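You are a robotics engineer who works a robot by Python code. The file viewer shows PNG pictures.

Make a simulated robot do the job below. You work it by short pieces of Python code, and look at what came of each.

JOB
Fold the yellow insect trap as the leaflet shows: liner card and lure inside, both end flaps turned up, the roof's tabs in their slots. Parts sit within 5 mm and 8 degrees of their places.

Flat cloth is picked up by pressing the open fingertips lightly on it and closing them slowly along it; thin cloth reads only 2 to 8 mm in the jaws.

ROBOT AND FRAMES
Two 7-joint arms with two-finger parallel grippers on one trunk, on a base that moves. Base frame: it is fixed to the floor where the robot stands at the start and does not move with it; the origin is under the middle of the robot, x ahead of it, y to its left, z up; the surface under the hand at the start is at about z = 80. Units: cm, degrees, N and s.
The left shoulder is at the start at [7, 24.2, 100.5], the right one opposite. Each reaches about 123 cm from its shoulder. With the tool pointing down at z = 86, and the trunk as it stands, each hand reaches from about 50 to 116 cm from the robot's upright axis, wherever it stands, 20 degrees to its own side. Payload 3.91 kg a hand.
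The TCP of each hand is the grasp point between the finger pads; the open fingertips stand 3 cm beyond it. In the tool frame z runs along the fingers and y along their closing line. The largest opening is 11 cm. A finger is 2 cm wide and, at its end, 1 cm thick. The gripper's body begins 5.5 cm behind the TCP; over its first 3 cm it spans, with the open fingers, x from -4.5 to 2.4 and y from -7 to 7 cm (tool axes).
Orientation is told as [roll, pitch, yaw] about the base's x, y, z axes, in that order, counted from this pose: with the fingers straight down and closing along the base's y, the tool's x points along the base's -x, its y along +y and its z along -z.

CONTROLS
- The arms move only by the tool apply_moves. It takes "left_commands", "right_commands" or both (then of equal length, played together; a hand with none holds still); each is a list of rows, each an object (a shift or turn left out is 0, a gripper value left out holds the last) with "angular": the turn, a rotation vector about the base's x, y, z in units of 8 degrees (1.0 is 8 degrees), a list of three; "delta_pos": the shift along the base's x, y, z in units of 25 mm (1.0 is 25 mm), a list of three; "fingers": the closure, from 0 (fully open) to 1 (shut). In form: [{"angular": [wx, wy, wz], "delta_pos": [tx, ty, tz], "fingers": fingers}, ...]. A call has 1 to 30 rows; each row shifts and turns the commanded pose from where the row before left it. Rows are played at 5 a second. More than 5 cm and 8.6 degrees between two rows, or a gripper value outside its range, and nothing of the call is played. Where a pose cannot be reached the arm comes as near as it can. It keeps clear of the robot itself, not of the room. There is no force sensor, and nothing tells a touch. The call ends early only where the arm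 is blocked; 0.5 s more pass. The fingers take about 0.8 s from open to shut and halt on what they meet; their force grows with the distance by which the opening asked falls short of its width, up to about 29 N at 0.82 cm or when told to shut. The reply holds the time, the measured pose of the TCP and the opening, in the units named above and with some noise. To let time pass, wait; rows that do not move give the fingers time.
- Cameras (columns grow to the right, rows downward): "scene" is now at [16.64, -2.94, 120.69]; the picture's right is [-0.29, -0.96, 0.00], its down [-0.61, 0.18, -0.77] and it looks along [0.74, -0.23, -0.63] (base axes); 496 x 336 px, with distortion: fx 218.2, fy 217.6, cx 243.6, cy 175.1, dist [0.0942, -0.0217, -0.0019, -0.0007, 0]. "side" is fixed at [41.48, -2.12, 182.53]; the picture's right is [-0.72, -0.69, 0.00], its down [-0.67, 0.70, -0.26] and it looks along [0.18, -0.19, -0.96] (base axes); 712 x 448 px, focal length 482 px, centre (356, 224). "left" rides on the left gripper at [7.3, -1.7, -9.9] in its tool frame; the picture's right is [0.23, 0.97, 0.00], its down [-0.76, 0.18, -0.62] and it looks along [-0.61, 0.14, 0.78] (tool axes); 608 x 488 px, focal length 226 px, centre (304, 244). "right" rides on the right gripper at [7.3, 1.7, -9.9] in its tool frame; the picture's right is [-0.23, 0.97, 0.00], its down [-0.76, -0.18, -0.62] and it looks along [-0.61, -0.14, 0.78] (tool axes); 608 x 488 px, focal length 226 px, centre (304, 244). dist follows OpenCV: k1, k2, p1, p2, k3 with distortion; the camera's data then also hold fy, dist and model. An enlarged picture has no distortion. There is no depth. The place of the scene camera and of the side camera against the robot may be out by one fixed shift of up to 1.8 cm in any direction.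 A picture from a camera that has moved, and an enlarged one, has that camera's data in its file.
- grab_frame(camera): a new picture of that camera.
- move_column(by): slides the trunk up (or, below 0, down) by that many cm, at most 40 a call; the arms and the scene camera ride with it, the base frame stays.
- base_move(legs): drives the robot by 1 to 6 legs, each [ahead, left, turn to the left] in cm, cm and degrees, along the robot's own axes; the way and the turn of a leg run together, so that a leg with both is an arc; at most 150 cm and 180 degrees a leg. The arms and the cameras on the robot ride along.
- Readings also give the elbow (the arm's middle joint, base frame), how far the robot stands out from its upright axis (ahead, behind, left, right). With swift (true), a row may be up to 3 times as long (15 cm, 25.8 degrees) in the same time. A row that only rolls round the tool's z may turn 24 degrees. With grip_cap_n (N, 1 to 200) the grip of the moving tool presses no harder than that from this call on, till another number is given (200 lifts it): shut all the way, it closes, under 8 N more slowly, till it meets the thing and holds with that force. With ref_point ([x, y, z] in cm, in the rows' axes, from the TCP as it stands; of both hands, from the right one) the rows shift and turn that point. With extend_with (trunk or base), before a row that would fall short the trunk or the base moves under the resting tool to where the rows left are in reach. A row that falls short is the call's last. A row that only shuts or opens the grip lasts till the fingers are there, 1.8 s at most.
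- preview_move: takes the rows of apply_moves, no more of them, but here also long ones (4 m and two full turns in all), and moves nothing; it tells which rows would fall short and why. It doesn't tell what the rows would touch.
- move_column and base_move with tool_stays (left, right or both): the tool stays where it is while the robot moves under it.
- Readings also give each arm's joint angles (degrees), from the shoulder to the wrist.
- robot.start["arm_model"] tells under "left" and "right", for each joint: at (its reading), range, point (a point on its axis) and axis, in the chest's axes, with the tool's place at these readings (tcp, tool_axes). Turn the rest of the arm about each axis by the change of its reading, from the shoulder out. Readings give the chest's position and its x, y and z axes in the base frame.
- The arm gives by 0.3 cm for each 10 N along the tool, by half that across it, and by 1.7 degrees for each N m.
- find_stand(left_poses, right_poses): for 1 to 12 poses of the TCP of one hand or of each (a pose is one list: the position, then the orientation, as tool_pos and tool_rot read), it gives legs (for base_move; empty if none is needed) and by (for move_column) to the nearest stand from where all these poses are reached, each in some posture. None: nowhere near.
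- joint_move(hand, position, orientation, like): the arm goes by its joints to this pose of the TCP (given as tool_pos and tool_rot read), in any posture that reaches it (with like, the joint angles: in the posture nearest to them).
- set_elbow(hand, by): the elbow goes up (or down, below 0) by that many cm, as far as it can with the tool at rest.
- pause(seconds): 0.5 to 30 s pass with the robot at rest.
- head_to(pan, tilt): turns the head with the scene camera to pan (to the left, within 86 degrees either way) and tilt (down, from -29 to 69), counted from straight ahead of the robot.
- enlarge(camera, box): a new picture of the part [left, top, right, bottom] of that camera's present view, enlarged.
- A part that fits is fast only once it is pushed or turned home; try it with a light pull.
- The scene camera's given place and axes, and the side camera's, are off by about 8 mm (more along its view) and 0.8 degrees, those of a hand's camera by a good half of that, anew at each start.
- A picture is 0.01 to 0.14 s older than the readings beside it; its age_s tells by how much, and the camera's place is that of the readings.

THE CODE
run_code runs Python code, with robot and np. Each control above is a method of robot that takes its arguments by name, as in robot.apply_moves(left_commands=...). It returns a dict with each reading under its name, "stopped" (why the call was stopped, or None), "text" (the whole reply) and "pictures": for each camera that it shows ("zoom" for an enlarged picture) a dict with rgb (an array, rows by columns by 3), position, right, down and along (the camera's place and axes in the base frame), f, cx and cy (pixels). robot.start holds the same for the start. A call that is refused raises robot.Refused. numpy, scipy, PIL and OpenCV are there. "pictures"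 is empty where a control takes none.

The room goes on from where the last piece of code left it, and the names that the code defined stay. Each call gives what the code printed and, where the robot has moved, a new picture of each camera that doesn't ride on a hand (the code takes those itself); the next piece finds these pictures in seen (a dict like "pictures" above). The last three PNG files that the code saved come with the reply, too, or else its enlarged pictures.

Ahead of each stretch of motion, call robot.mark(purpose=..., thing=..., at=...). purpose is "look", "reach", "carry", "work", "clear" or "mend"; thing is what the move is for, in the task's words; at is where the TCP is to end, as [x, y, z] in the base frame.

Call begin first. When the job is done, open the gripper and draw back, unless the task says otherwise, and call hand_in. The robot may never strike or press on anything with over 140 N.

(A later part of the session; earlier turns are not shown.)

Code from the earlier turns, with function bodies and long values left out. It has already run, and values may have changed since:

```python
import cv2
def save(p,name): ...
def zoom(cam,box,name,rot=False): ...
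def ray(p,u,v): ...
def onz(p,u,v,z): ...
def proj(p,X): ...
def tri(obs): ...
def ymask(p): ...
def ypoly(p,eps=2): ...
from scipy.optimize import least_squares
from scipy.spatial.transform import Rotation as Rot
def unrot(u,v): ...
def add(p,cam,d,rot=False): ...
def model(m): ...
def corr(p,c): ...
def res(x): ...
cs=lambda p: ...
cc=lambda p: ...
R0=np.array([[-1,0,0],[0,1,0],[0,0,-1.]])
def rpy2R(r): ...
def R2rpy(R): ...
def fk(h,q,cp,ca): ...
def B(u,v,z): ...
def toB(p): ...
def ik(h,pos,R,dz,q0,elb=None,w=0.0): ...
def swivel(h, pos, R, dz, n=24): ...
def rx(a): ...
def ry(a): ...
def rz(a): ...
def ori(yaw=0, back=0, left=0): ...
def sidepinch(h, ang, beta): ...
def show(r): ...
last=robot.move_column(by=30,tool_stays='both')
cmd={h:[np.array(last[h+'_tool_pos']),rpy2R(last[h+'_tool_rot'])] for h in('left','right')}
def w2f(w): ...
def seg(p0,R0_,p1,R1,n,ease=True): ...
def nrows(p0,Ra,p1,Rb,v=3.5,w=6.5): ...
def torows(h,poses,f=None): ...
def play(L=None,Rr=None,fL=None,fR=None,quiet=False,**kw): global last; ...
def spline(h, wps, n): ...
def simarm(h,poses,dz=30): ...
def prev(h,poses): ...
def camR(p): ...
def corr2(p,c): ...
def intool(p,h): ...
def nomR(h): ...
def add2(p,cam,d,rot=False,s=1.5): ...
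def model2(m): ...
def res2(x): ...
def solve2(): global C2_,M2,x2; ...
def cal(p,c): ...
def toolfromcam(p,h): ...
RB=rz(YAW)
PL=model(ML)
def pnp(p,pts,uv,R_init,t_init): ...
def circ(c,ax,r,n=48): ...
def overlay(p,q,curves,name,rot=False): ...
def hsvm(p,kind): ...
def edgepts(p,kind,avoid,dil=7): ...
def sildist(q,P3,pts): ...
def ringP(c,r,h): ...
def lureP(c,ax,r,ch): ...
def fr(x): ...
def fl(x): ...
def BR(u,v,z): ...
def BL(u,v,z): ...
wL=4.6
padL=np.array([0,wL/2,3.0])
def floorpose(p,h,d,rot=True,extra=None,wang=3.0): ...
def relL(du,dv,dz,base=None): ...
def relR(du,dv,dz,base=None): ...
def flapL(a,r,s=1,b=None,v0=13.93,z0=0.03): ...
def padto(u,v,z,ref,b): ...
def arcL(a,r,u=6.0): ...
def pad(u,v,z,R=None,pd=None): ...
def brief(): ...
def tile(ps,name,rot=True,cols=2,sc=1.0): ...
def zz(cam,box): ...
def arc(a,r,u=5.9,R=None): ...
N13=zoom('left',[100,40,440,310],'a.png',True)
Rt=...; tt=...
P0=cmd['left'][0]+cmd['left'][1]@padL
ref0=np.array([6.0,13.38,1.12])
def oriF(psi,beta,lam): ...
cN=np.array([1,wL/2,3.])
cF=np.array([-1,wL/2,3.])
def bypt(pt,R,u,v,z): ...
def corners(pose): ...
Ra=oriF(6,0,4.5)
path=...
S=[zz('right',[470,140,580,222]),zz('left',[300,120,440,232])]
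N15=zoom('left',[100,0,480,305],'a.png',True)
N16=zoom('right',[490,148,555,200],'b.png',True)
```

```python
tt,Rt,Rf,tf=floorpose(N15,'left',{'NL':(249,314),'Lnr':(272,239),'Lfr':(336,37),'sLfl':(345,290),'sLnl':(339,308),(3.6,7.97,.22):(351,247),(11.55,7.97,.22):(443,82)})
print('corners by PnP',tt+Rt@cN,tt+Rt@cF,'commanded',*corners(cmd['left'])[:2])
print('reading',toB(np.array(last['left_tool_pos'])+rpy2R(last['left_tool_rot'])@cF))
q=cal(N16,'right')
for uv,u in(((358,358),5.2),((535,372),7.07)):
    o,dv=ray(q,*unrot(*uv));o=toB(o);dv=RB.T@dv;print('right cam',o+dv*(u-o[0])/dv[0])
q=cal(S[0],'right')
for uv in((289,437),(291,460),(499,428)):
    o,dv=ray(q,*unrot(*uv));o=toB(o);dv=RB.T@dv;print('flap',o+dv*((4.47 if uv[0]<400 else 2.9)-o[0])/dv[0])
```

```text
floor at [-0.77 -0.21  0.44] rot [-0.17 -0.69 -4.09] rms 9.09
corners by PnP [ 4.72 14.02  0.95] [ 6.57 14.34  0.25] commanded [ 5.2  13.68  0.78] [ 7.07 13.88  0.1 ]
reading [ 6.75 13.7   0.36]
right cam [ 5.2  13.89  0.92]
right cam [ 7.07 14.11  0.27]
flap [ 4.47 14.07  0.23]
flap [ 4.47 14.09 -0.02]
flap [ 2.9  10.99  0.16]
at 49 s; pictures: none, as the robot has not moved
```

```python
wL=1.4
def oriS(psi=0,beta=0,lam=0,base=-90): return RB@rz(psi)@ry(-beta)@rx(-lam)@rz(base)@R0
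mid=np.array([-1,0,3.])
ref0=np.array([5.93,13.47,1.25])     # the measured reference, not the guessed one
wp=[(cmd['left'][0]+RB@np.array([0,.3,1.2]),oriF(0,-15,4)),bypt(mid,oriS(-4),6.35,14.75,.7)]
path=spline('left',wp,17)
print(prev('left',path))
robot.mark(purpose='mend',thing='left end flap (new finger stance at its edge)',at=list(path[-1][0]))
play(L=path,fL=[w2f(x) for x in np.linspace(4.6,wL,17)],quiet=True);brief()
Q1=zoom('left',[100,60,500,340],'a.png',True);Q2=zoom('right',[480,140,580,215],'b.png',True)
```

```text
every row is in reach
w 1.38  left [-0.22 -0.22  0.25] [-0.29  0.12 -0.04]  right [-0.14 -0.11  1.02] [ 0.   -1.    0.16]
at 53 s; pictures: scene, side, a.png, b.png
```

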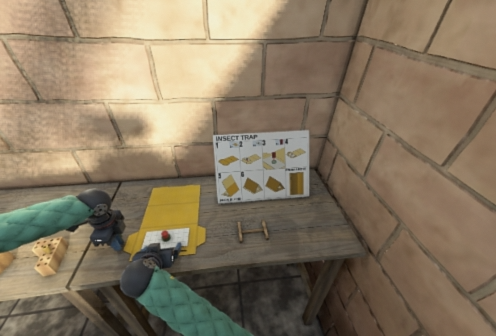

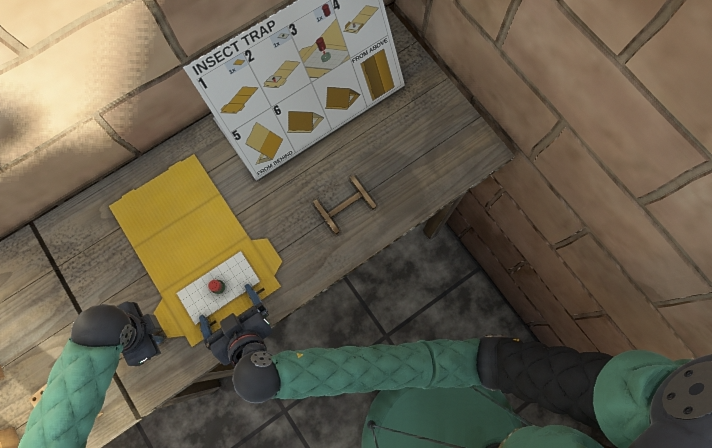

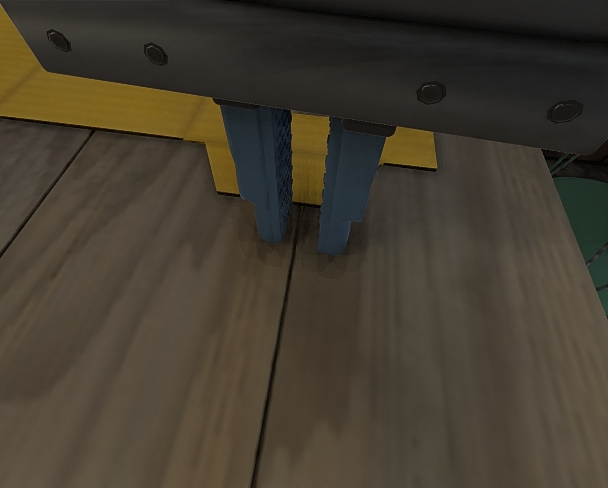

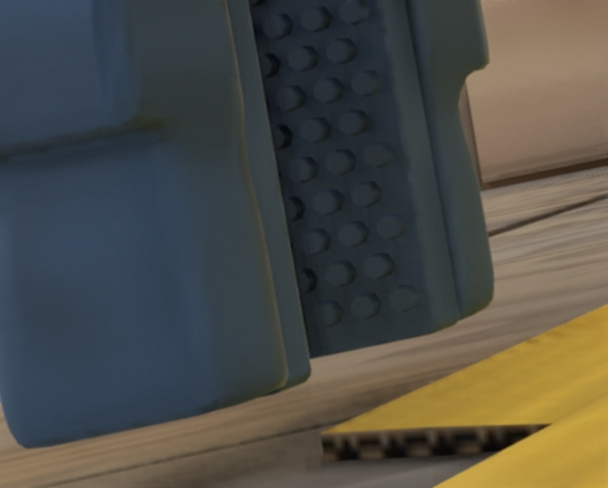

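```python
def onu(p,h,uv,u,rot=True):
    q=cal(p,h);o,dv=ray(q,*(unrot(*uv) if rot else uv));o=toB(o);dv=RB.T@dv;return o+dv*(u-o[0])/dv[0]
Rn=rpy2R(last['left_tool_rot']);tn=np.array(last['left_tool_pos'])
print('reading N,F',toB(tn+Rn@np.array([-1,-.8,3])),toB(tn+Rn@np.array([-1,.8,3])))
tc_,Rc_=toolfromcam(Q1,'left');print('cam pose',toB(tc_+Rc_@np.array([-1,-.8,3])))
q=cal(Q1,'left');print('flap far tip',toB(onz(q,*unrot(216,191),80.35)),'NL',toB(onz(q,*unrot(438,167),80.27)),'Lfr',toB(onz(q,*unrot(205,143),80.27)))
for u0 in (5.3,5.5): print('N',onu(Q2,'right',(312,381),u0),'F',onu(Q2,'right',(440,333),u0+1.6))
print('tip top',onu(Q2,'right',(322,435),4.5),'tip bottom',onu(Q2,'right',(324,462),4.5),'root top',onu(Q2,'right',(552,423),2.8))
```

```text
reading N,F [ 5.22 14.4   0.67] [ 6.82 14.29  0.66]
cam pose [ 5.28 14.56  0.76]
flap far tip [10.62 13.97  0.35] NL [-0.16 10.66  0.27] Lfr [12.21 10.88  0.27]
N [ 5.3  14.72  0.64] F [ 6.9  14.61  0.63]
N [ 5.5  14.88  0.61] F [ 7.1  14.75  0.6 ]
tip top [ 4.5  14.08  0.22] tip bottom [ 4.5  14.1  -0.05] root top [ 2.8  10.92  0.2 ]
at 53 s; pictures: none, as the robot has not moved
```

```python
pN=np.array([-1,-1.7,3.]);pF=np.array([-1,1.2,3.])
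def stance(psi,beta,vF,zN,uN=4.8):
    R=oriS(psi,beta);d=RB.T@R@(pF-pN)
    return bypt(pN,R,uN,vF-d[1],zN)
path=[stance(-4,0,14.5,.3),stance(-4,0,14.35,-.02),stance(-4,0,14.1,-.05),stance(-4,0,13.8,-.05),stance(-4,0,13.76,-.02)]
path+=[stance(-4,b,13.76-0.006*b,.0+.008*b) for b in (2,4,6,8,10)]
robot.mark(purpose='work',thing='left end flap',at=list(B(6,10,5.5)))
play(L=path,Rr=[relR(0,0,-.15),relR(0,0,-.3)],quiet=True);brief()
S=[zz('right',[480,140,580,215]),zz('left',[250,170,400,282])];tile(S,'a.png')
```

```text
w 1.39  left [-0.05  0.31  0.26] [ 0.8  -0.05  0.26]  right [-0.17 -0.09  1.3 ] [ 0.06 -1.4   0.34]
at 55 s; pictures: scene, side, a.png
```

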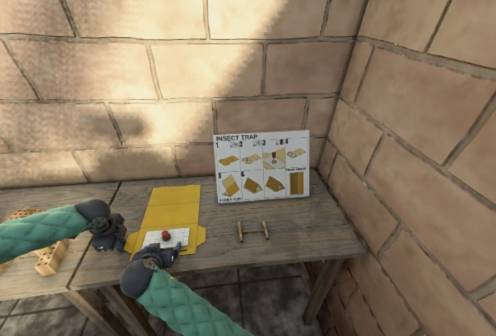

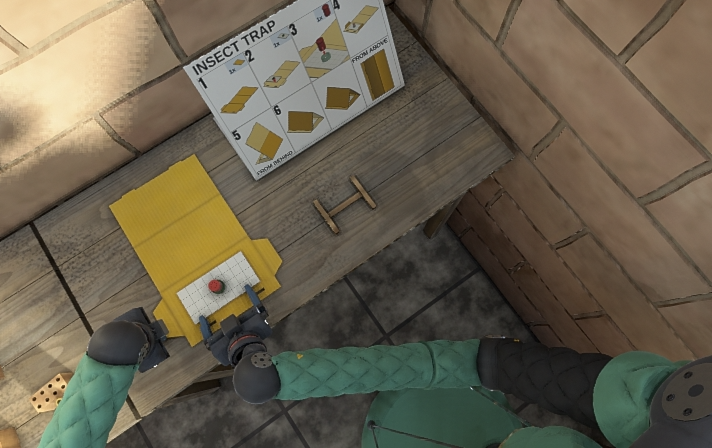

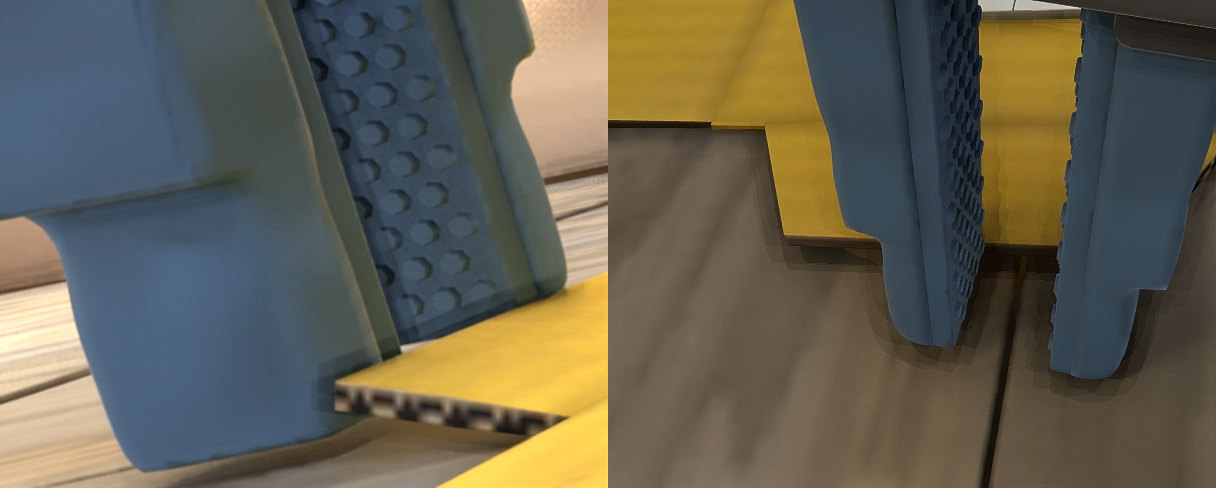

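```python
pC=np.array([-1,-1.2,3.])
def corner(th):
    t=np.radians(th);return 3.15*np.cos(t)+.15*np.sin(t),.15+3.15*np.sin(t)-.15*np.cos(t)
print('now',ref0+RB.T@(cmd['left'][0]+cmd['left'][1]@pC-P0))
path=[bypt(pC,oriS(ps,10),5.3,v,.17) for ps,v in((-2,13.81),(0,13.74),(2,13.72),(4,13.71))]
for th,itf,d_,b in((13,.44,.36,10),(17,.45,.37,10),(21,.46,.38,10),(26,.46,.4,9),(32,.45,.45,8),(39,.42,.5,6),(47,.38,.58,4),(55,.33,.66,2),(60,.3,.7,0)):
    cv_,cz=corner(th);path.append(bypt(pC,oriS(4,b),5.3,11+cv_-itf,cz-d_))
play(L=path,quiet=True);brief()
S=[zz('right',[440,130,590,250]),zz('left',[200,150,420,326])];tile(S,'a.png')
```

```text
now [ 5.29 13.86  0.17]
w 1.39  left [ 0.06 -0.09  0.48] [ 0.2   0.01 -0.04]  right [-0.16 -0.13  1.3 ] [ 0.07 -1.3   0.54]
at 58 s; pictures: scene, side, a.png
```

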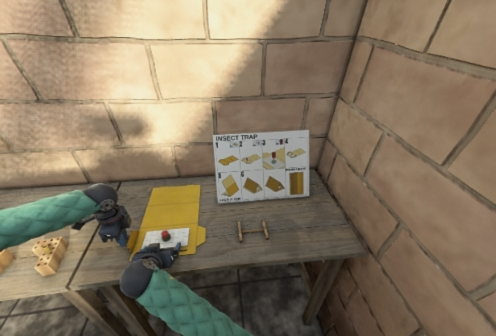

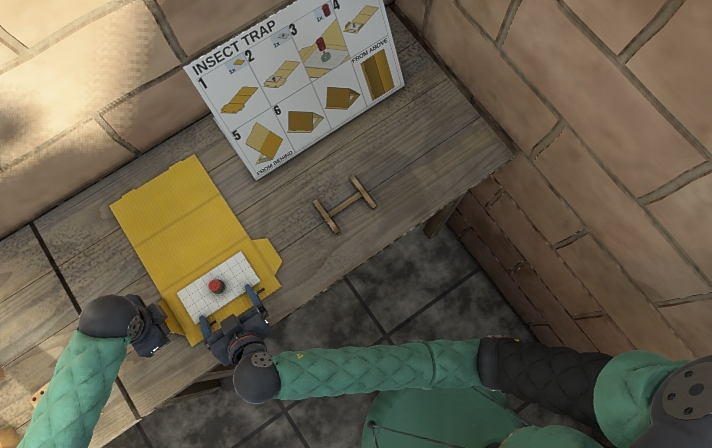

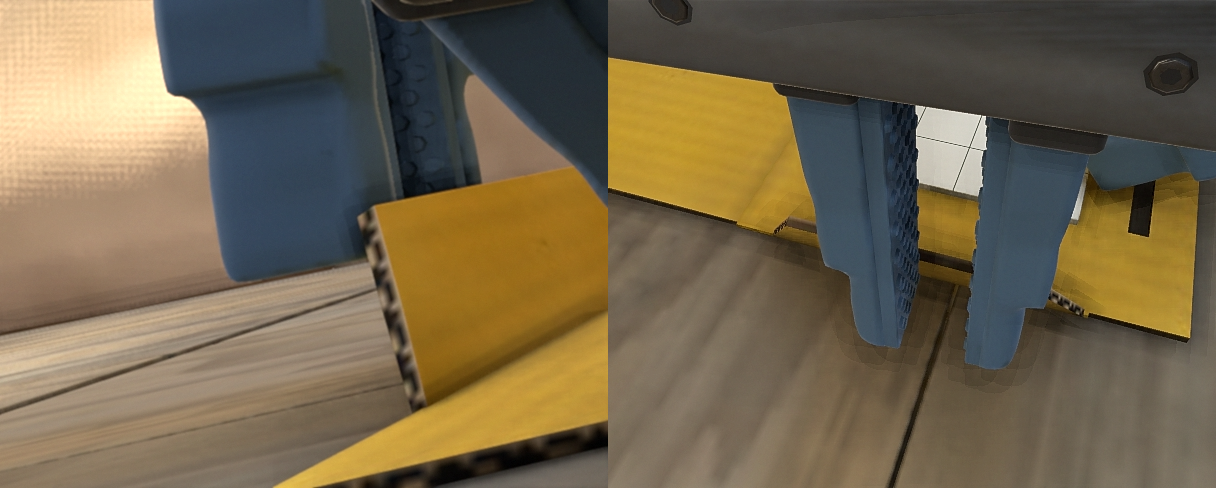

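```python
def backface(th,rho):
    t=np.radians(th);return rho*np.cos(t)+.15*np.sin(t),.15+rho*np.sin(t)-.15*np.cos(t)
path=[bypt(pC,oriS(ps,0),5.3,v,z) for ps,v,z in((3.5,12.0,2.2),(3,11.55,2.25),(2,11.05,2.28),(1.5,10.65,2.28),(1,10.3,2.25),(1,10.08,2.2))]
play(L=path,quiet=True);brief()
S=[zz('right',[400,140,550,260])]
play(L=[bypt(pC,oriS(1,0),5.3,v,z) for v,z in((10.5,2.3),(11.1,2.35),(11.7,2.4))],quiet=True);brief()
S.append(zz('right',[400,140,550,260]));tile(S,'a.png')
```

```text
w 1.38  left [-0.18  0.05  0.39] [-0.1   0.1   0.16]  right [-0.16 -0.13  1.3 ] [ 0.06 -1.3   0.44]  
w 1.39  left [-0.27 -0.14  0.29] [-0.3  -0.01  0.26]  right [-0.15 -0.12  1.3 ] [ 0.   -1.4   0.36]
at 61 s; pictures: scene, side, a.png
```

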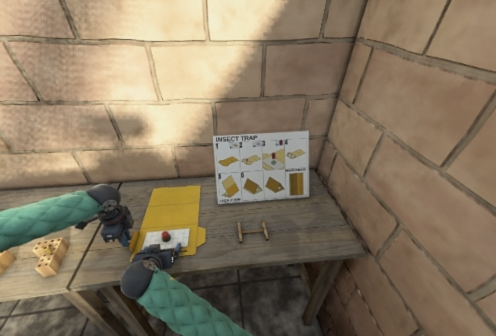

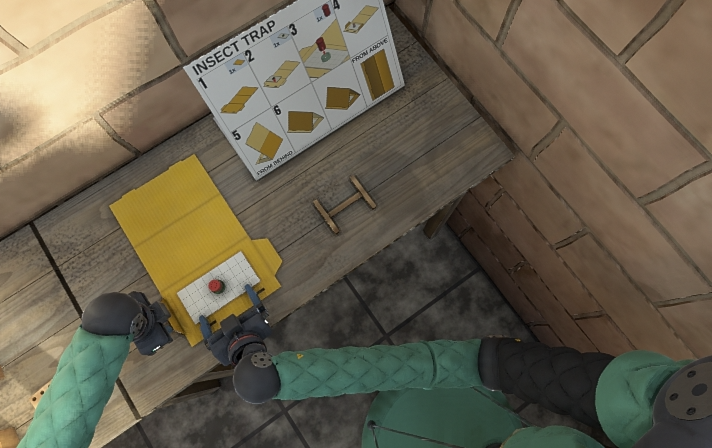

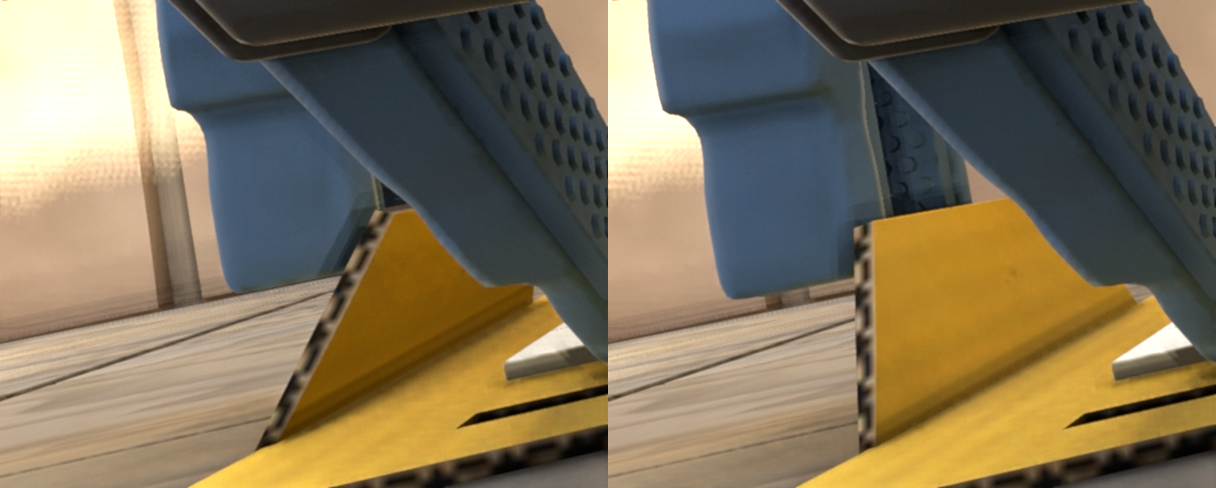

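```python
def flapang(p,root,tip,s=1,du=0):
    a=onu(p,'right',root,2.77+du);b=onu(p,'right',tip,4.47+du);d=b-a
    return round(float(np.degrees(np.arctan2(d[2],s*d[1]))),1),a,b,round(float(np.hypot(d[1],d[2])),2)
print(flapang(S[0],(283,439),(388,211)));print(flapang(S[1],(268,444),(265,221)))
print('finger',onu(S[1],'right',(283,215),5.7))
Q3=zoom('left',[200,150,420,326],'a.png',True);Q4=zoom('side',[135,280,215,340],'b.png')
```

```text
(109.1, array([ 2.77, 10.68,  0.12]), array([4.47, 9.71, 2.94]), 2.99)
(78.8, array([ 2.77, 10.87,  0.1 ]), array([ 4.47, 11.48,  3.16]), 3.11)
finger [ 5.7  11.94  3.21]
at 61 s; pictures: a.png, b.png
```

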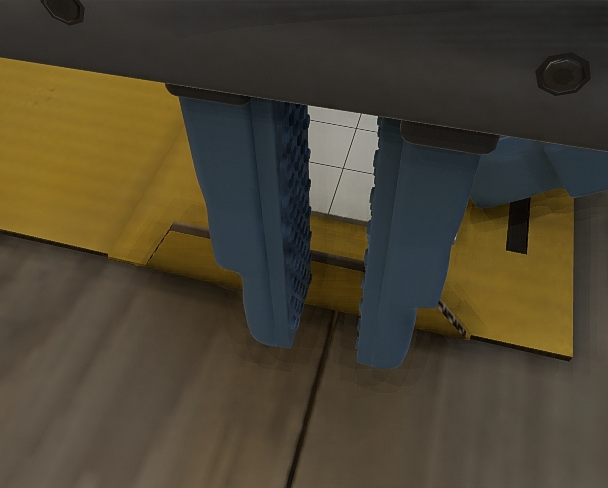

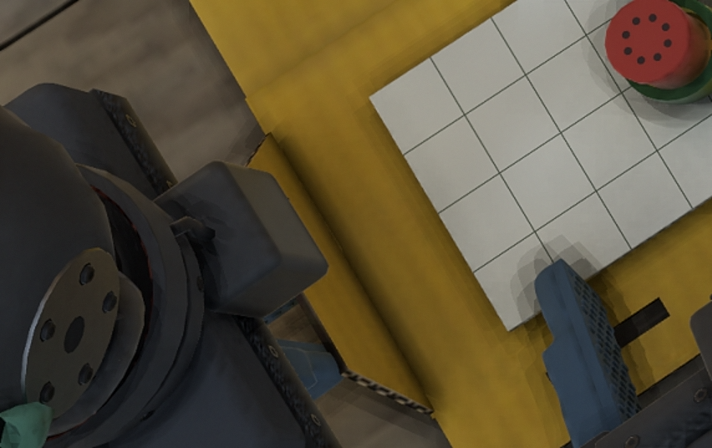

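```python
play(L=[bypt(pC,oriS(1,0),5.3,v,z) for v,z in((12.1,2.35),(12.45,2.3))],quiet=True);brief()
S.append(zz('right',[400,140,550,260]));tile(S[1:],'a.png')
```

```text
w 1.38  left [-0.18  0.14  0.39] [-0.3  -0.01  0.36]  right [-0.15 -0.12  1.3 ] [ 0.   -1.4   0.36]
at 62 s; pictures: scene, side, a.png
```

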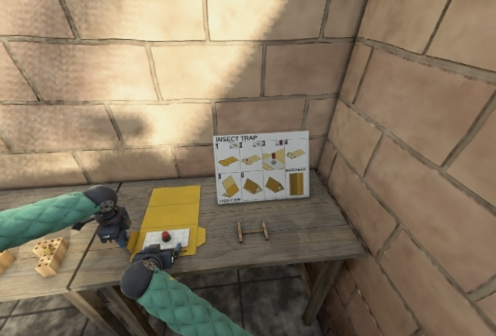

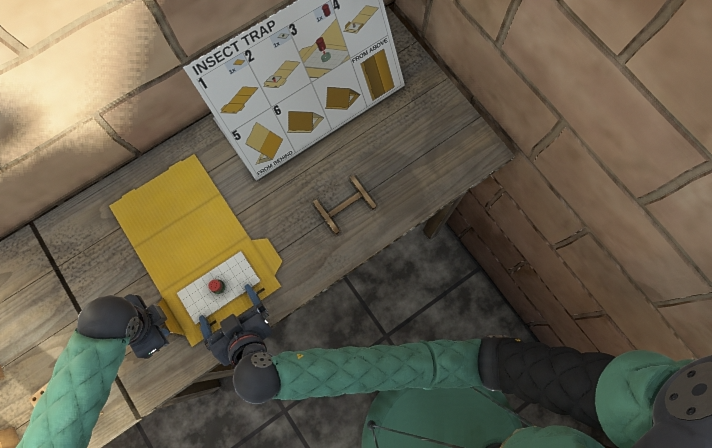

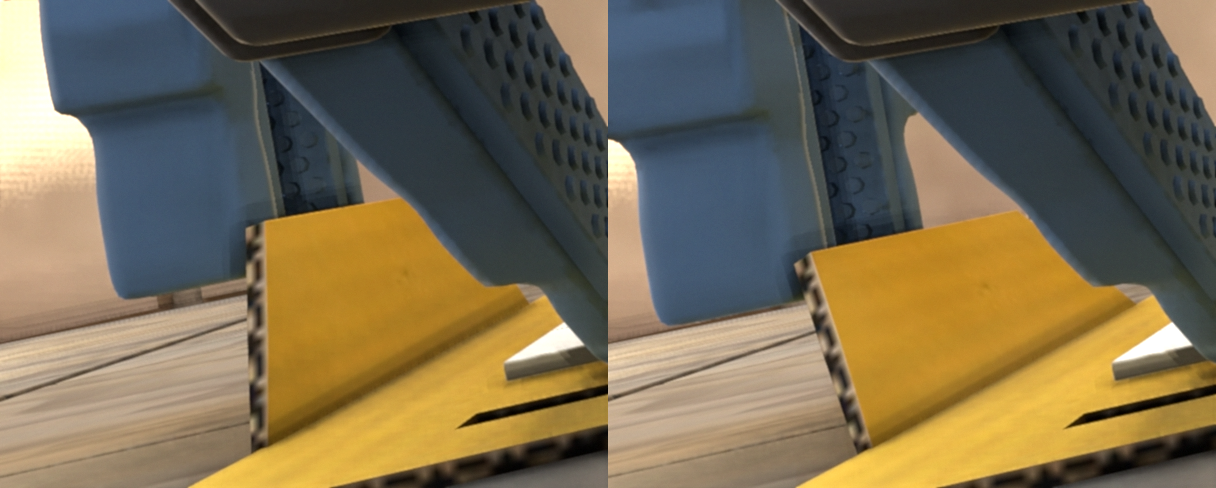

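```python
print(flapang(S[2],(264,446),(204,251)))
play(L=[bypt(pC,oriS(1,0),5.3,v,z) for v,z in((12.85,1.95),(13.2,1.6),(13.5,1.3))],quiet=True);brief()
S=[zz('right',[440,130,590,250])];tile(S,'a.png',cols=1)
```

```text
(62.2, array([ 2.77, 10.93,  0.09]), array([ 4.47, 12.4 ,  2.88]), 3.15)
w 1.38  left [-0.22 -0.03  0.26] [-0.3  -0.01  0.36]  right [-0.15 -0.12  1.3 ] [ 0.   -1.4   0.36]
at 63 s; pictures: scene, side, a.png
```

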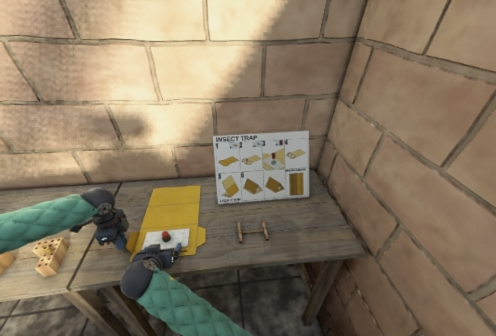

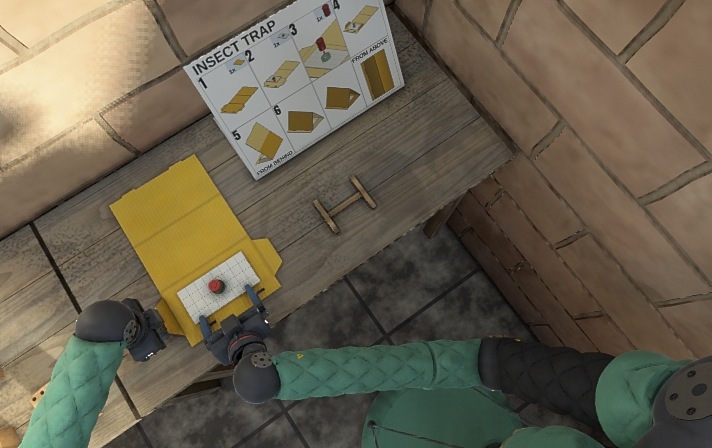

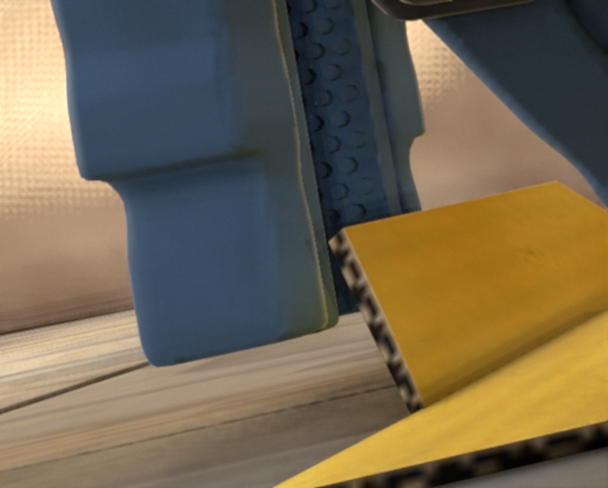

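```python
print(flapang(S[0],(425,405),(343,228)))
def bf(th,rho=2.3,u=6.2,s=1,dv=-.1,pt=None,R=None):
    a,z=backface(th,rho);return bypt(pC if pt is None else pt,oriS(0.5,0) if R is None else R,u,s*(11+a)+dv,z)
path=[bypt(pC,oriS(1,0),u,v,z) for u,v,z in((5.9,13.1,1.8),(6.2,12.5,2.15),(6.2,11.8,2.3))]+[bf(t) for t in(90,105,120,132,142,147)]
play(L=path,quiet=True);brief()
S=[zz('right',[400,140,550,260])]
play(L=[bf(t) for t in(135,118,100)]+[bypt(pC,oriS(.5,0),6.2,v,z) for v,z in((11.4,2.45),(12.0,2.45))],quiet=True);brief()
S.append(zz('right',[400,140,550,260]));tile(S,'a.png')
```

```text
(54.9, array([ 2.77, 10.94,  0.1 ]), array([ 4.47, 12.76,  2.68]), 3.15)
w 1.39  left [-0.1  -0.03  0.35] [-0.2  -0.1  -0.14]  right [-0.16 -0.11  1.3 ] [ 0.   -1.4   0.36]  
w 1.38  left [-0.31 -0.08  0.29] [-0.4  -0.1  -0.04]  right [-0.16 -0.13  1.3 ] [ 0.   -1.3   0.36]
at 67 s; pictures: scene, side, a.png
```

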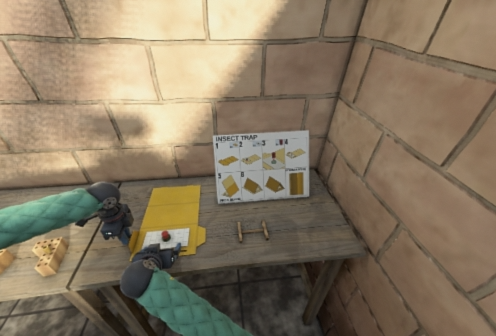

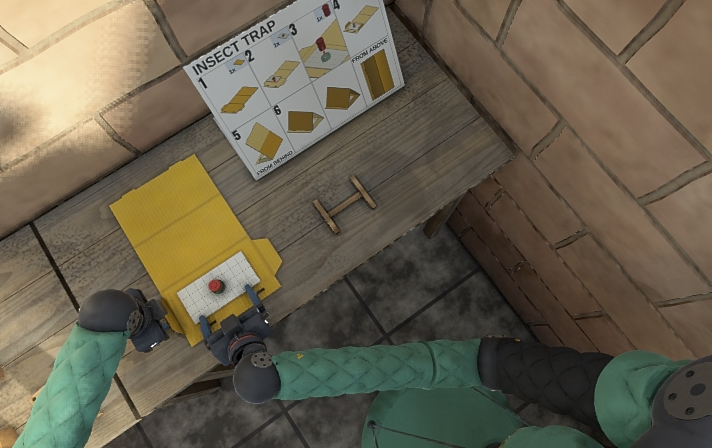

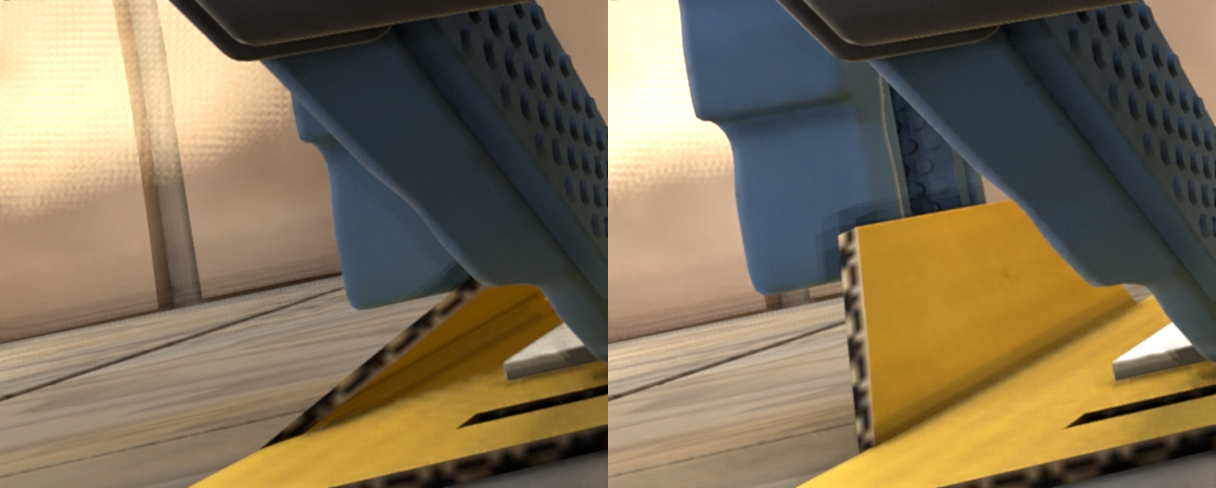

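```python
print(flapang(S[1],(266,445),(249,226)))
a=onu(S[0],'right',(262,447),2.77)
for th in range(125,160,5):
    t=np.radians(th);e=a+np.array([1.7,3.15*np.cos(t),3.15*np.sin(t)])*.9;print(th,np.array(unrot(*proj(cal(S[0],'right'),B(*e))[0])))
print('finger',onu(S[1],'right',(296,216),6.6))
Q3=zoom('left',[240,170,390,290],'a.png',True)
```

```text
(74.9, array([ 2.77, 10.91,  0.09]), array([ 4.47, 11.72,  3.13]), 3.14)
125 [413.71 241.27]
130 [428.49 248.08]
135 [442.49 256.08]
140 [455.59 265.21]
145 [467.72 275.41]
150 [478.78 286.6 ]
155 [488.71 298.7 ]
finger [ 6.6  12.27  3.16]
at 67 s; pictures: a.png
```

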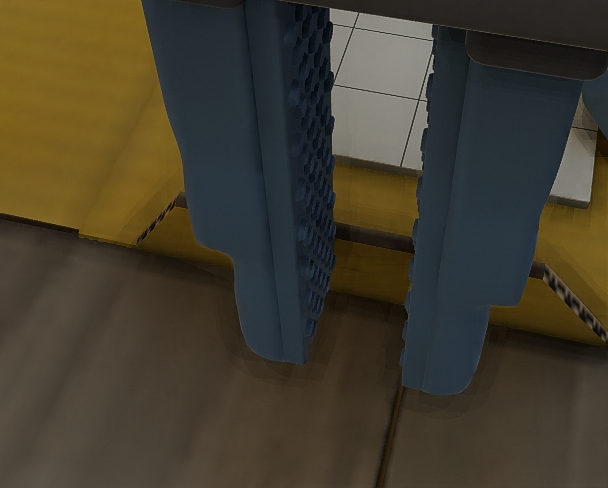

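```python
path=[bypt(pC,oriS(.5,0),6.2,11.4,2.4)]+[bf(t) for t in(100,120,138,152,162,168)]
play(L=path,quiet=True);brief()
S=[zz('right',[400,140,550,260])]
play(L=[bf(t) for t in(155,138,120,100)]+[bypt(pC,oriS(.5,0),6.2,v,z) for v,z in((11.5,2.45),(12.2,2.5))],quiet=True);brief()
S.append(zz('right',[400,140,550,260]));tile(S,'a.png')
```

```text
w 1.39  left [-0.21 -0.18  0.53] [-0.3  -0.1  -0.14]  right [-0.16 -0.13  1.3 ] [ 0.   -1.4   0.26]  
w 1.38  left [ 0.02 -0.05  0.22] [-0.3  -0.1  -0.14]  right [-0.16 -0.13  1.3 ] [ 0.   -1.2   0.16]
at 70 s; pictures: scene, side, a.png
```

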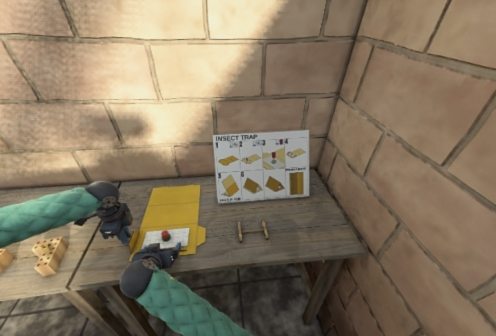

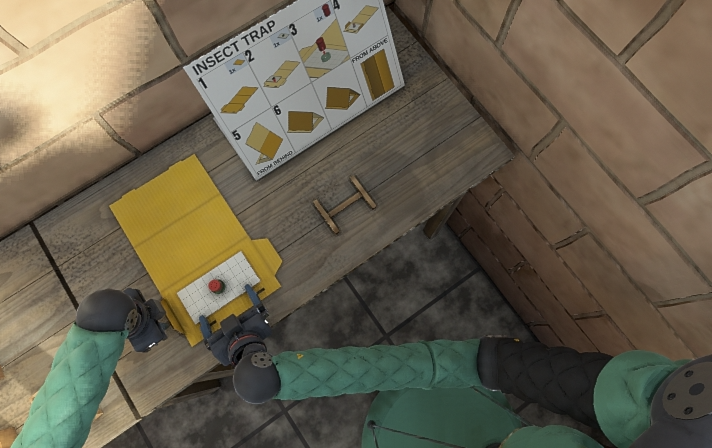

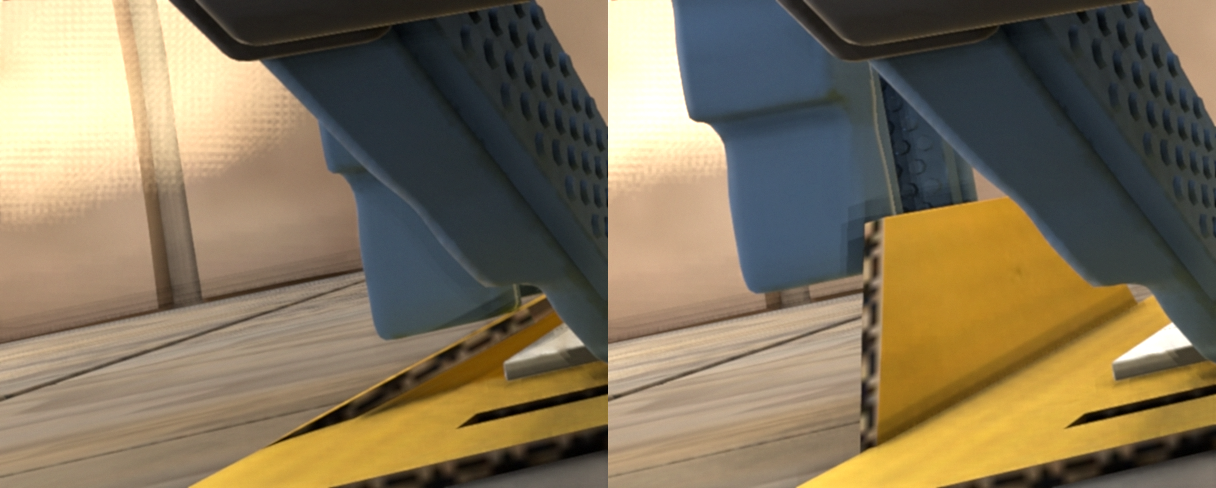

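```python
print(flapang(S[1],(270,444),(275,217)))
a=onu(S[0],'right',(270,446),2.77)
for th in range(150,180,5):
    t=np.radians(th);e=a+np.array([1.7,3.15*np.cos(t),3.15*np.sin(t)])*.9;print(th,np.array(unrot(*proj(cal(S[0],'right'),B(*e))[0])))
# leaflet panel 4: affine camera from the flat blank and the lure, then the flap's angle
src=np.float32([(120,146),(231,227),(387,34),(497,118),(218,106),(329,188),(304,69),(413,152)]);L=13.57+12.07+11.57
dst=np.float32([(0,11),(0,-11),(L,11),(L,-11),(13.57,11),(13.57,-11),(25.64,11),(25.64,-11)])
Hi,_=cv2.findHomography(dst,src);f=lambda u,v:cv2.perspectiveTransform(np.float32([[(u,v)]]),Hi)[0,0]
print('lure foot',f(7.55,0),'root',f(4.47,11),f(10.66,11),f(4.47,-11),f(10.66,-11),'per cm v',f(7.5,11.5)-f(7.5,10.5))
Q5=zoom('scene',[272,143,308,167],'a.png');Q6=zoom('side',[335,0,395,40],'b.png');Q7=zoom('side',[243,115,290,170],'c.png')
```

```text
(81.2, array([ 2.77, 10.85,  0.1 ]), array([ 4.47, 11.34,  3.19]), 3.13)
150 [485.33 285.99]
155 [495.24 298.07]
160 [503.95 310.97]
165 [511.4  324.61]
170 [517.54 338.87]
175 [522.33 353.67]
lure foot [229.95 164.62] root [152.2  132.61] [196.47 114.13] [263.26 214.45] [307.19 196.24] per cm v [-5.09 -3.77]
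at 70 s; pictures: a.png, b.png, c.png
```

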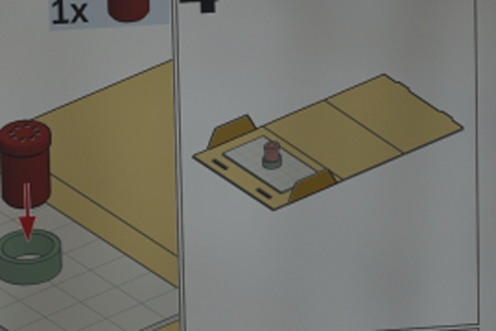

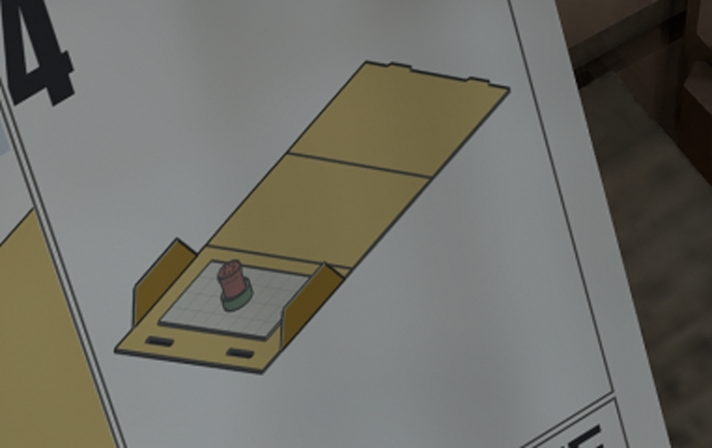

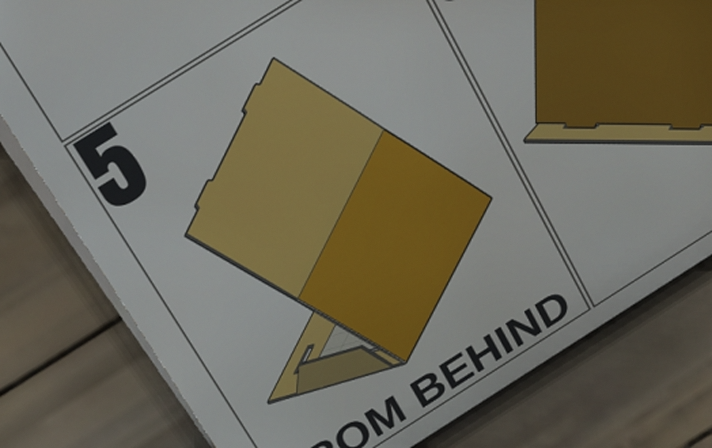

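```python
path=[bypt(pC,oriS(.5,0),6.2,11.4,2.4)]+[bf(t) for t in(100,122,142,158,168)]+[bypt(pC,oriS(.5,0),6.2,8.65,z) for z in(.45,.2)]
play(L=path,quiet=True);brief()
S=[zz('right',[400,140,550,260])];Q8=zoom('side',[135,270,255,345],'b.png')
play(L=[bf(t) for t in(165,148,128,108)]+[bypt(pC,oriS(.5,0),6.2,v,z) for v,z in((11.2,2.5),(12.0,2.9))],quiet=True);brief()
S.append(zz('right',[400,140,550,260]));tile(S,'a.png')
```

```text
w 1.38  left [-0.01 -0.02  0.8 ] [-0.2  -0.1  -0.24]  right [-0.32 -0.    1.24] [ 0.07 -1.5   0.44]  
w 1.38  left [-0.15 -0.19  0.34] [-0.4  -0.2  -0.04]  right [-0.2  -0.07  1.25] [ 0.06 -1.5   0.34]
at 73 s; pictures: scene, side, b.png, a.png
```

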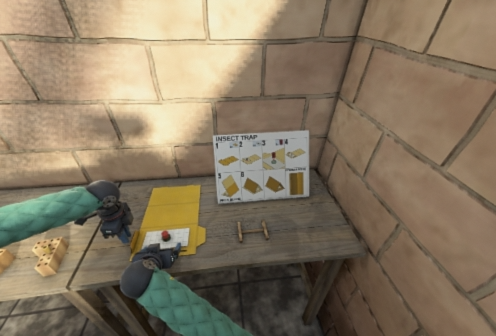

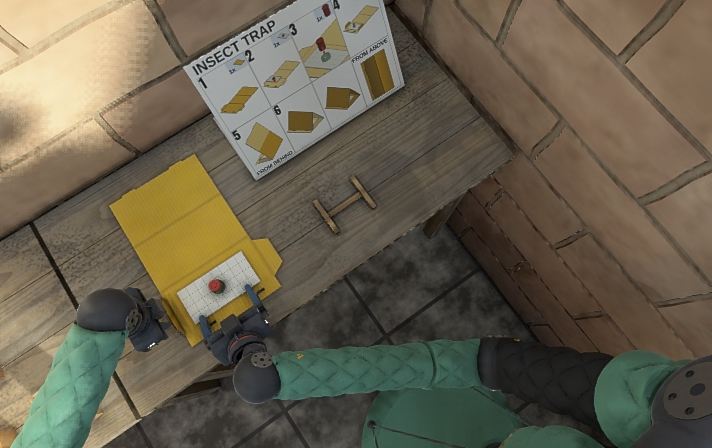

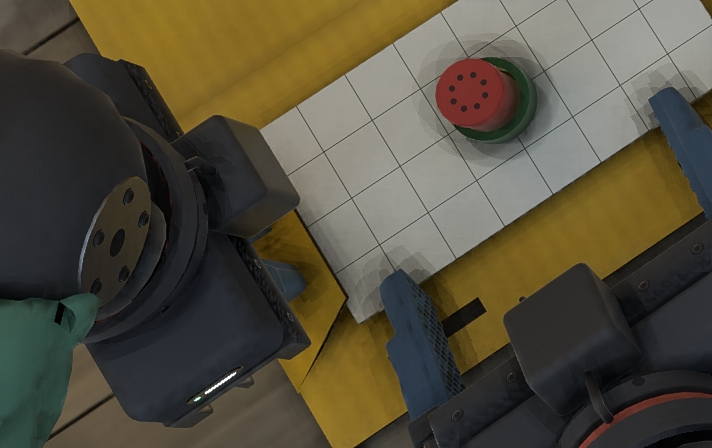

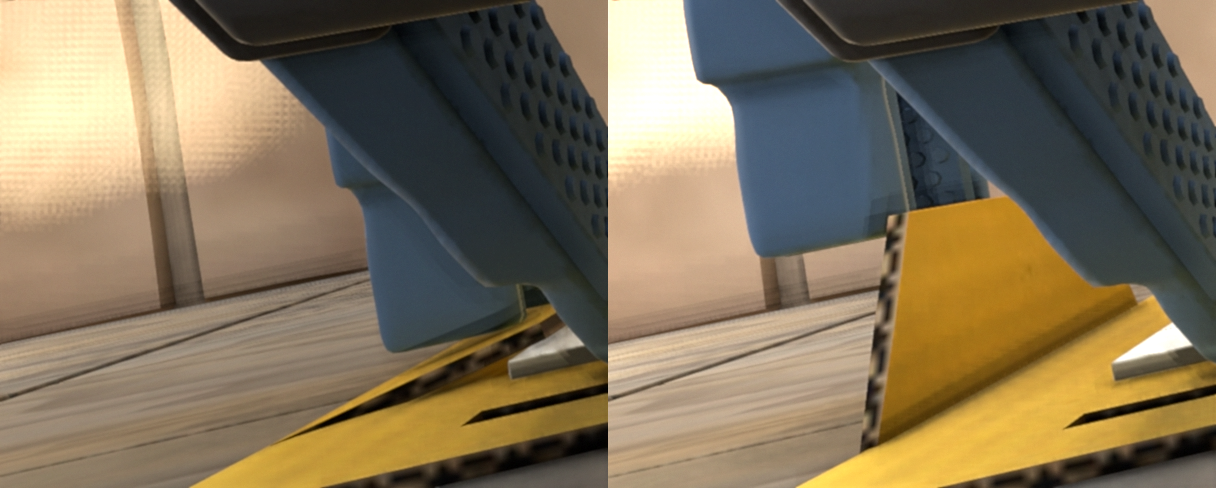

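```python
print(flapang(S[1],(271,443),(297,211)))
a=onu(S[0],'right',(280,441),2.77)
for th in range(160,185,5):
    t=np.radians(th);e=a+np.array([1.7,3.15*np.cos(t),3.15*np.sin(t)])*.9;print(th,np.array(unrot(*proj(cal(S[0],'right'),B(*e))[0])))
Q9=zoom('left',[170,140,450,320],'a.png',True)
Q10=zoom('side',[195,230,315,305],'b.png')
Q11=zoom('right',[120,170,240,260],'c.png',True)
```

```text
(86.8, array([ 2.77, 10.65,  0.13]), array([ 4.47, 10.82,  3.21]), 3.09)
160 [513.33 306.2 ]
165 [520.8  319.88]
170 [526.95 334.2 ]
175 [531.74 349.05]
180 [535.15 364.34]
at 73 s; pictures: a.png, b.png, c.png
```

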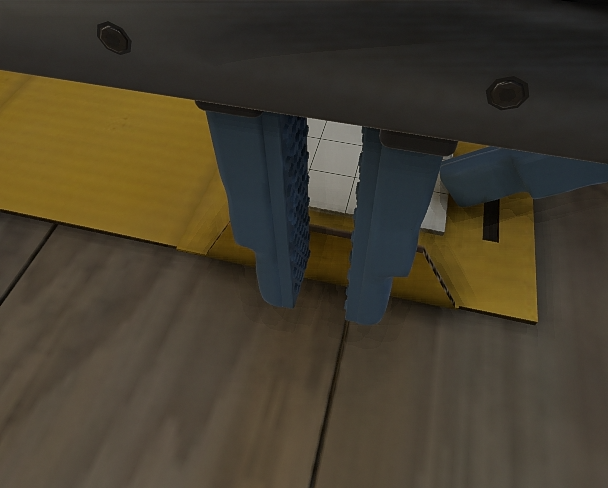

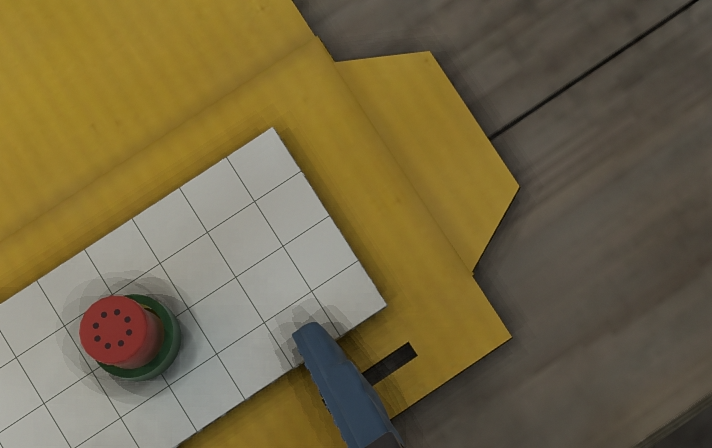

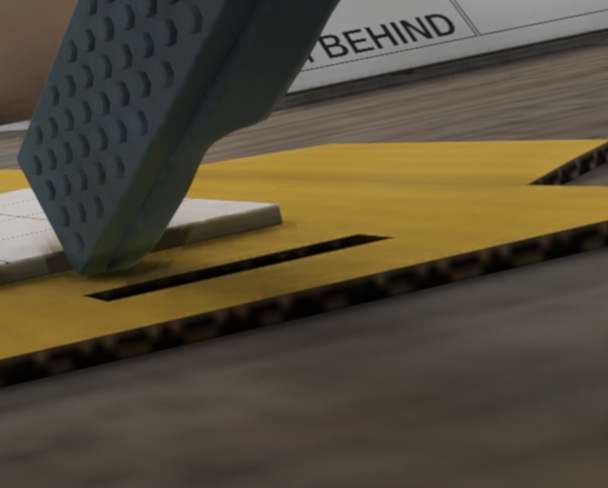

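```python
def pose2d(p,cam,d,z=80.27,rot=False):
    q=cal(p,cam);A=np.array([PL[k][:2] for k in d]);X=np.array([toB(onz(q,*(unrot(*v) if rot else v),z))[:2] for v in d.values()])
    f=lambda x:((A@rz(x[2])[:2,:2].T+x[:2])-X).ravel()
    s=least_squares(f,[0,0,0.]);return s.x,round(float(np.sqrt(np.mean(s.fun**2))),3)
print('blank now',pose2d(Q10,'side',dict(NR=(511,337),Rnr=(473,272),Rnt=(519,186),Rft=(429,51),Rfr=(334,62),c1R=(317,37))))
print('liner corners',toB(onz(cal(Q10,'side'),386,305,80.5)),toB(onz(cal(Q10,'side'),273,127,80.5)))
midR=np.array([1,0,3.])
wp=[bypt(mid,oriS(0),7.6,11.5,5.3),bypt(mid,oriS(1),7.8,0,6.3),bypt(midR,oriS(3),7,-12.5,3.8),bypt(midR,oriS(4),6.5,-14.9,.8)]
path=spline('left',wp,14);print(prev('left',path))
robot.mark(purpose='reach',thing='right end flap',at=list(path[-1][0]))
play(L=path,quiet=True);brief()
R1=zoom('left',[130,20,470,290],'a.png',True);R2=zoom('right',[90,170,190,245],'b.png',True)
```

```text
blank now (array([-0.  , -0.37, -0.49]), 0.037)
liner corners [ 3.43 -8.26  0.5 ] [11.37 -8.37  0.5 ]
every row is in reach
w 1.38  left [-0.18 -0.14  0.12] [-0.31  0.08 -0.04]  right [-0.21 -0.07  1.25] [ 0.06 -1.4   0.34]
at 76 s; pictures: scene, side, a.png, b.png
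```

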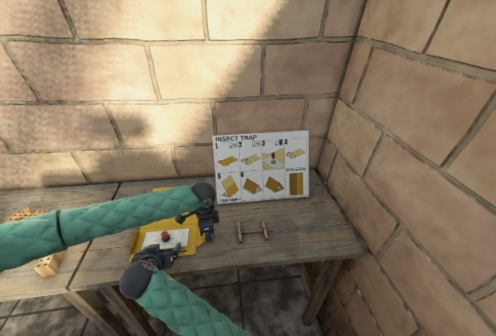

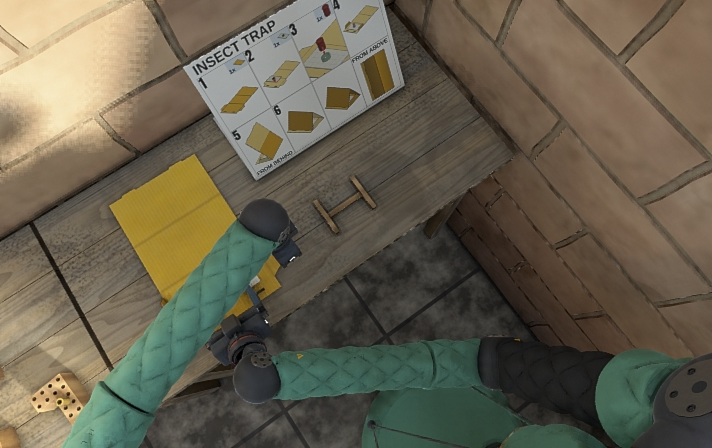

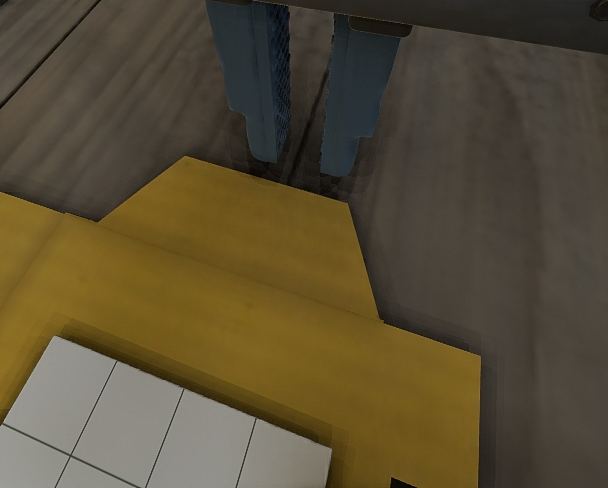

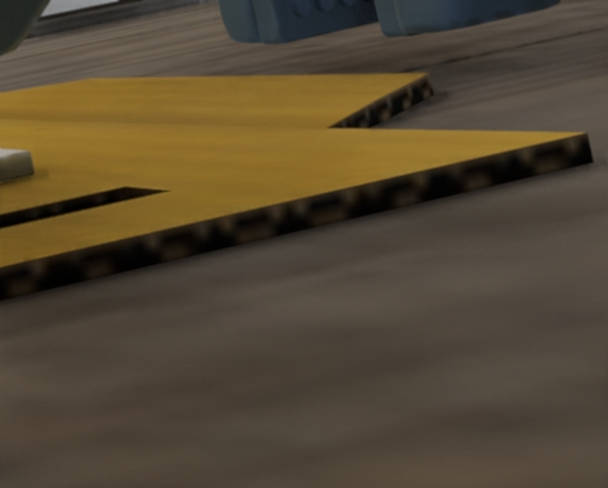

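```python
tt,Rt,Rf,tf=floorpose(R1,'left',{'NR':(481,356),'Rnr':(380,320),'Rnt':(348,203),'Rft':(185,156),'Rfr':(101,221),'c1R':(66,212),'sRfr':(391,478)})
print('mid',tt+Rt@midR,'N',tt+Rt@np.array([1,-.8,3]),'F',tt+Rt@np.array([1,.8,3]),'yaw',Rot.from_matrix(Rt@R0.T).as_euler('xyz',degrees=True))
q=cal(R1,'left');print('liner',Rf.T@(onz(q,*unrot(331,449),tf[2]+.22)-tf),Rf.T@(onz(q,*unrot(55,335),tf[2]+.22)-tf))
print('right cam: tip',onu(R2,'right',(428,73),4.4),'N',onu(R2,'right',(384,36),5.6),'F',onu(R2,'right',(238,42),7.2))
```

```text
floor at [-0.04 -0.3   0.33] rot [ 0.01  0.32 -0.74] rms 1.07
mid [  6.49 -14.72   0.72] N [  5.69 -14.78   0.72] F [  7.29 -14.65   0.72] yaw [  0.24  -0.26 -85.34]
liner [ 3.49 -7.89  0.24] [11.43 -7.85  0.29]
right cam: tip [  4.4  -14.57   0.06] N [  5.6  -15.28   0.46] F [  7.2  -14.48   0.6 ]
at 76 s; pictures: none, as the robot has not moved
```

```python
P0=cmd['left'][0]+cmd['left'][1]@midR;ref0=np.array([6.49,-14.72,.72])
pNr=np.array([1,-1.7,3.]);pFr=np.array([1,1.2,3.]);pCr=np.array([1,-1.2,3.])
def stanceR(psi,beta,vF,zN,uN=4.8):
    R=oriS(psi,beta);d=RB.T@R@(pFr-pNr)
    return bypt(pNr,R,uN,-vF-d[1],zN)
path=[stanceR(3.5,0,14.5,.3),stanceR(3.5,0,14.35,-.02),stanceR(3.5,0,14.1,-.05),stanceR(3.5,0,13.85,-.05),stanceR(3.5,0,13.82,-.02)]
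path+=[stanceR(3.5,b,13.82-0.006*b,.0+.007*b) for b in (2,4,6,8,10)]
robot.mark(purpose='work',thing='right end flap',at=list(B(6,-10,5.5)))
play(L=path,quiet=True);brief()
S=[zz('right',[90,190,180,262]),zz('left',[250,150,400,270])];tile(S,'a.png')
```

```text
w 1.39  left [-0.2  -0.17  0.4 ] [-0.29 -0.12 -0.04]  right [-0.21 -0.11  1.25] [ 0.06 -1.4   0.34]
at 79 s; pictures: scene, side, a.png
```

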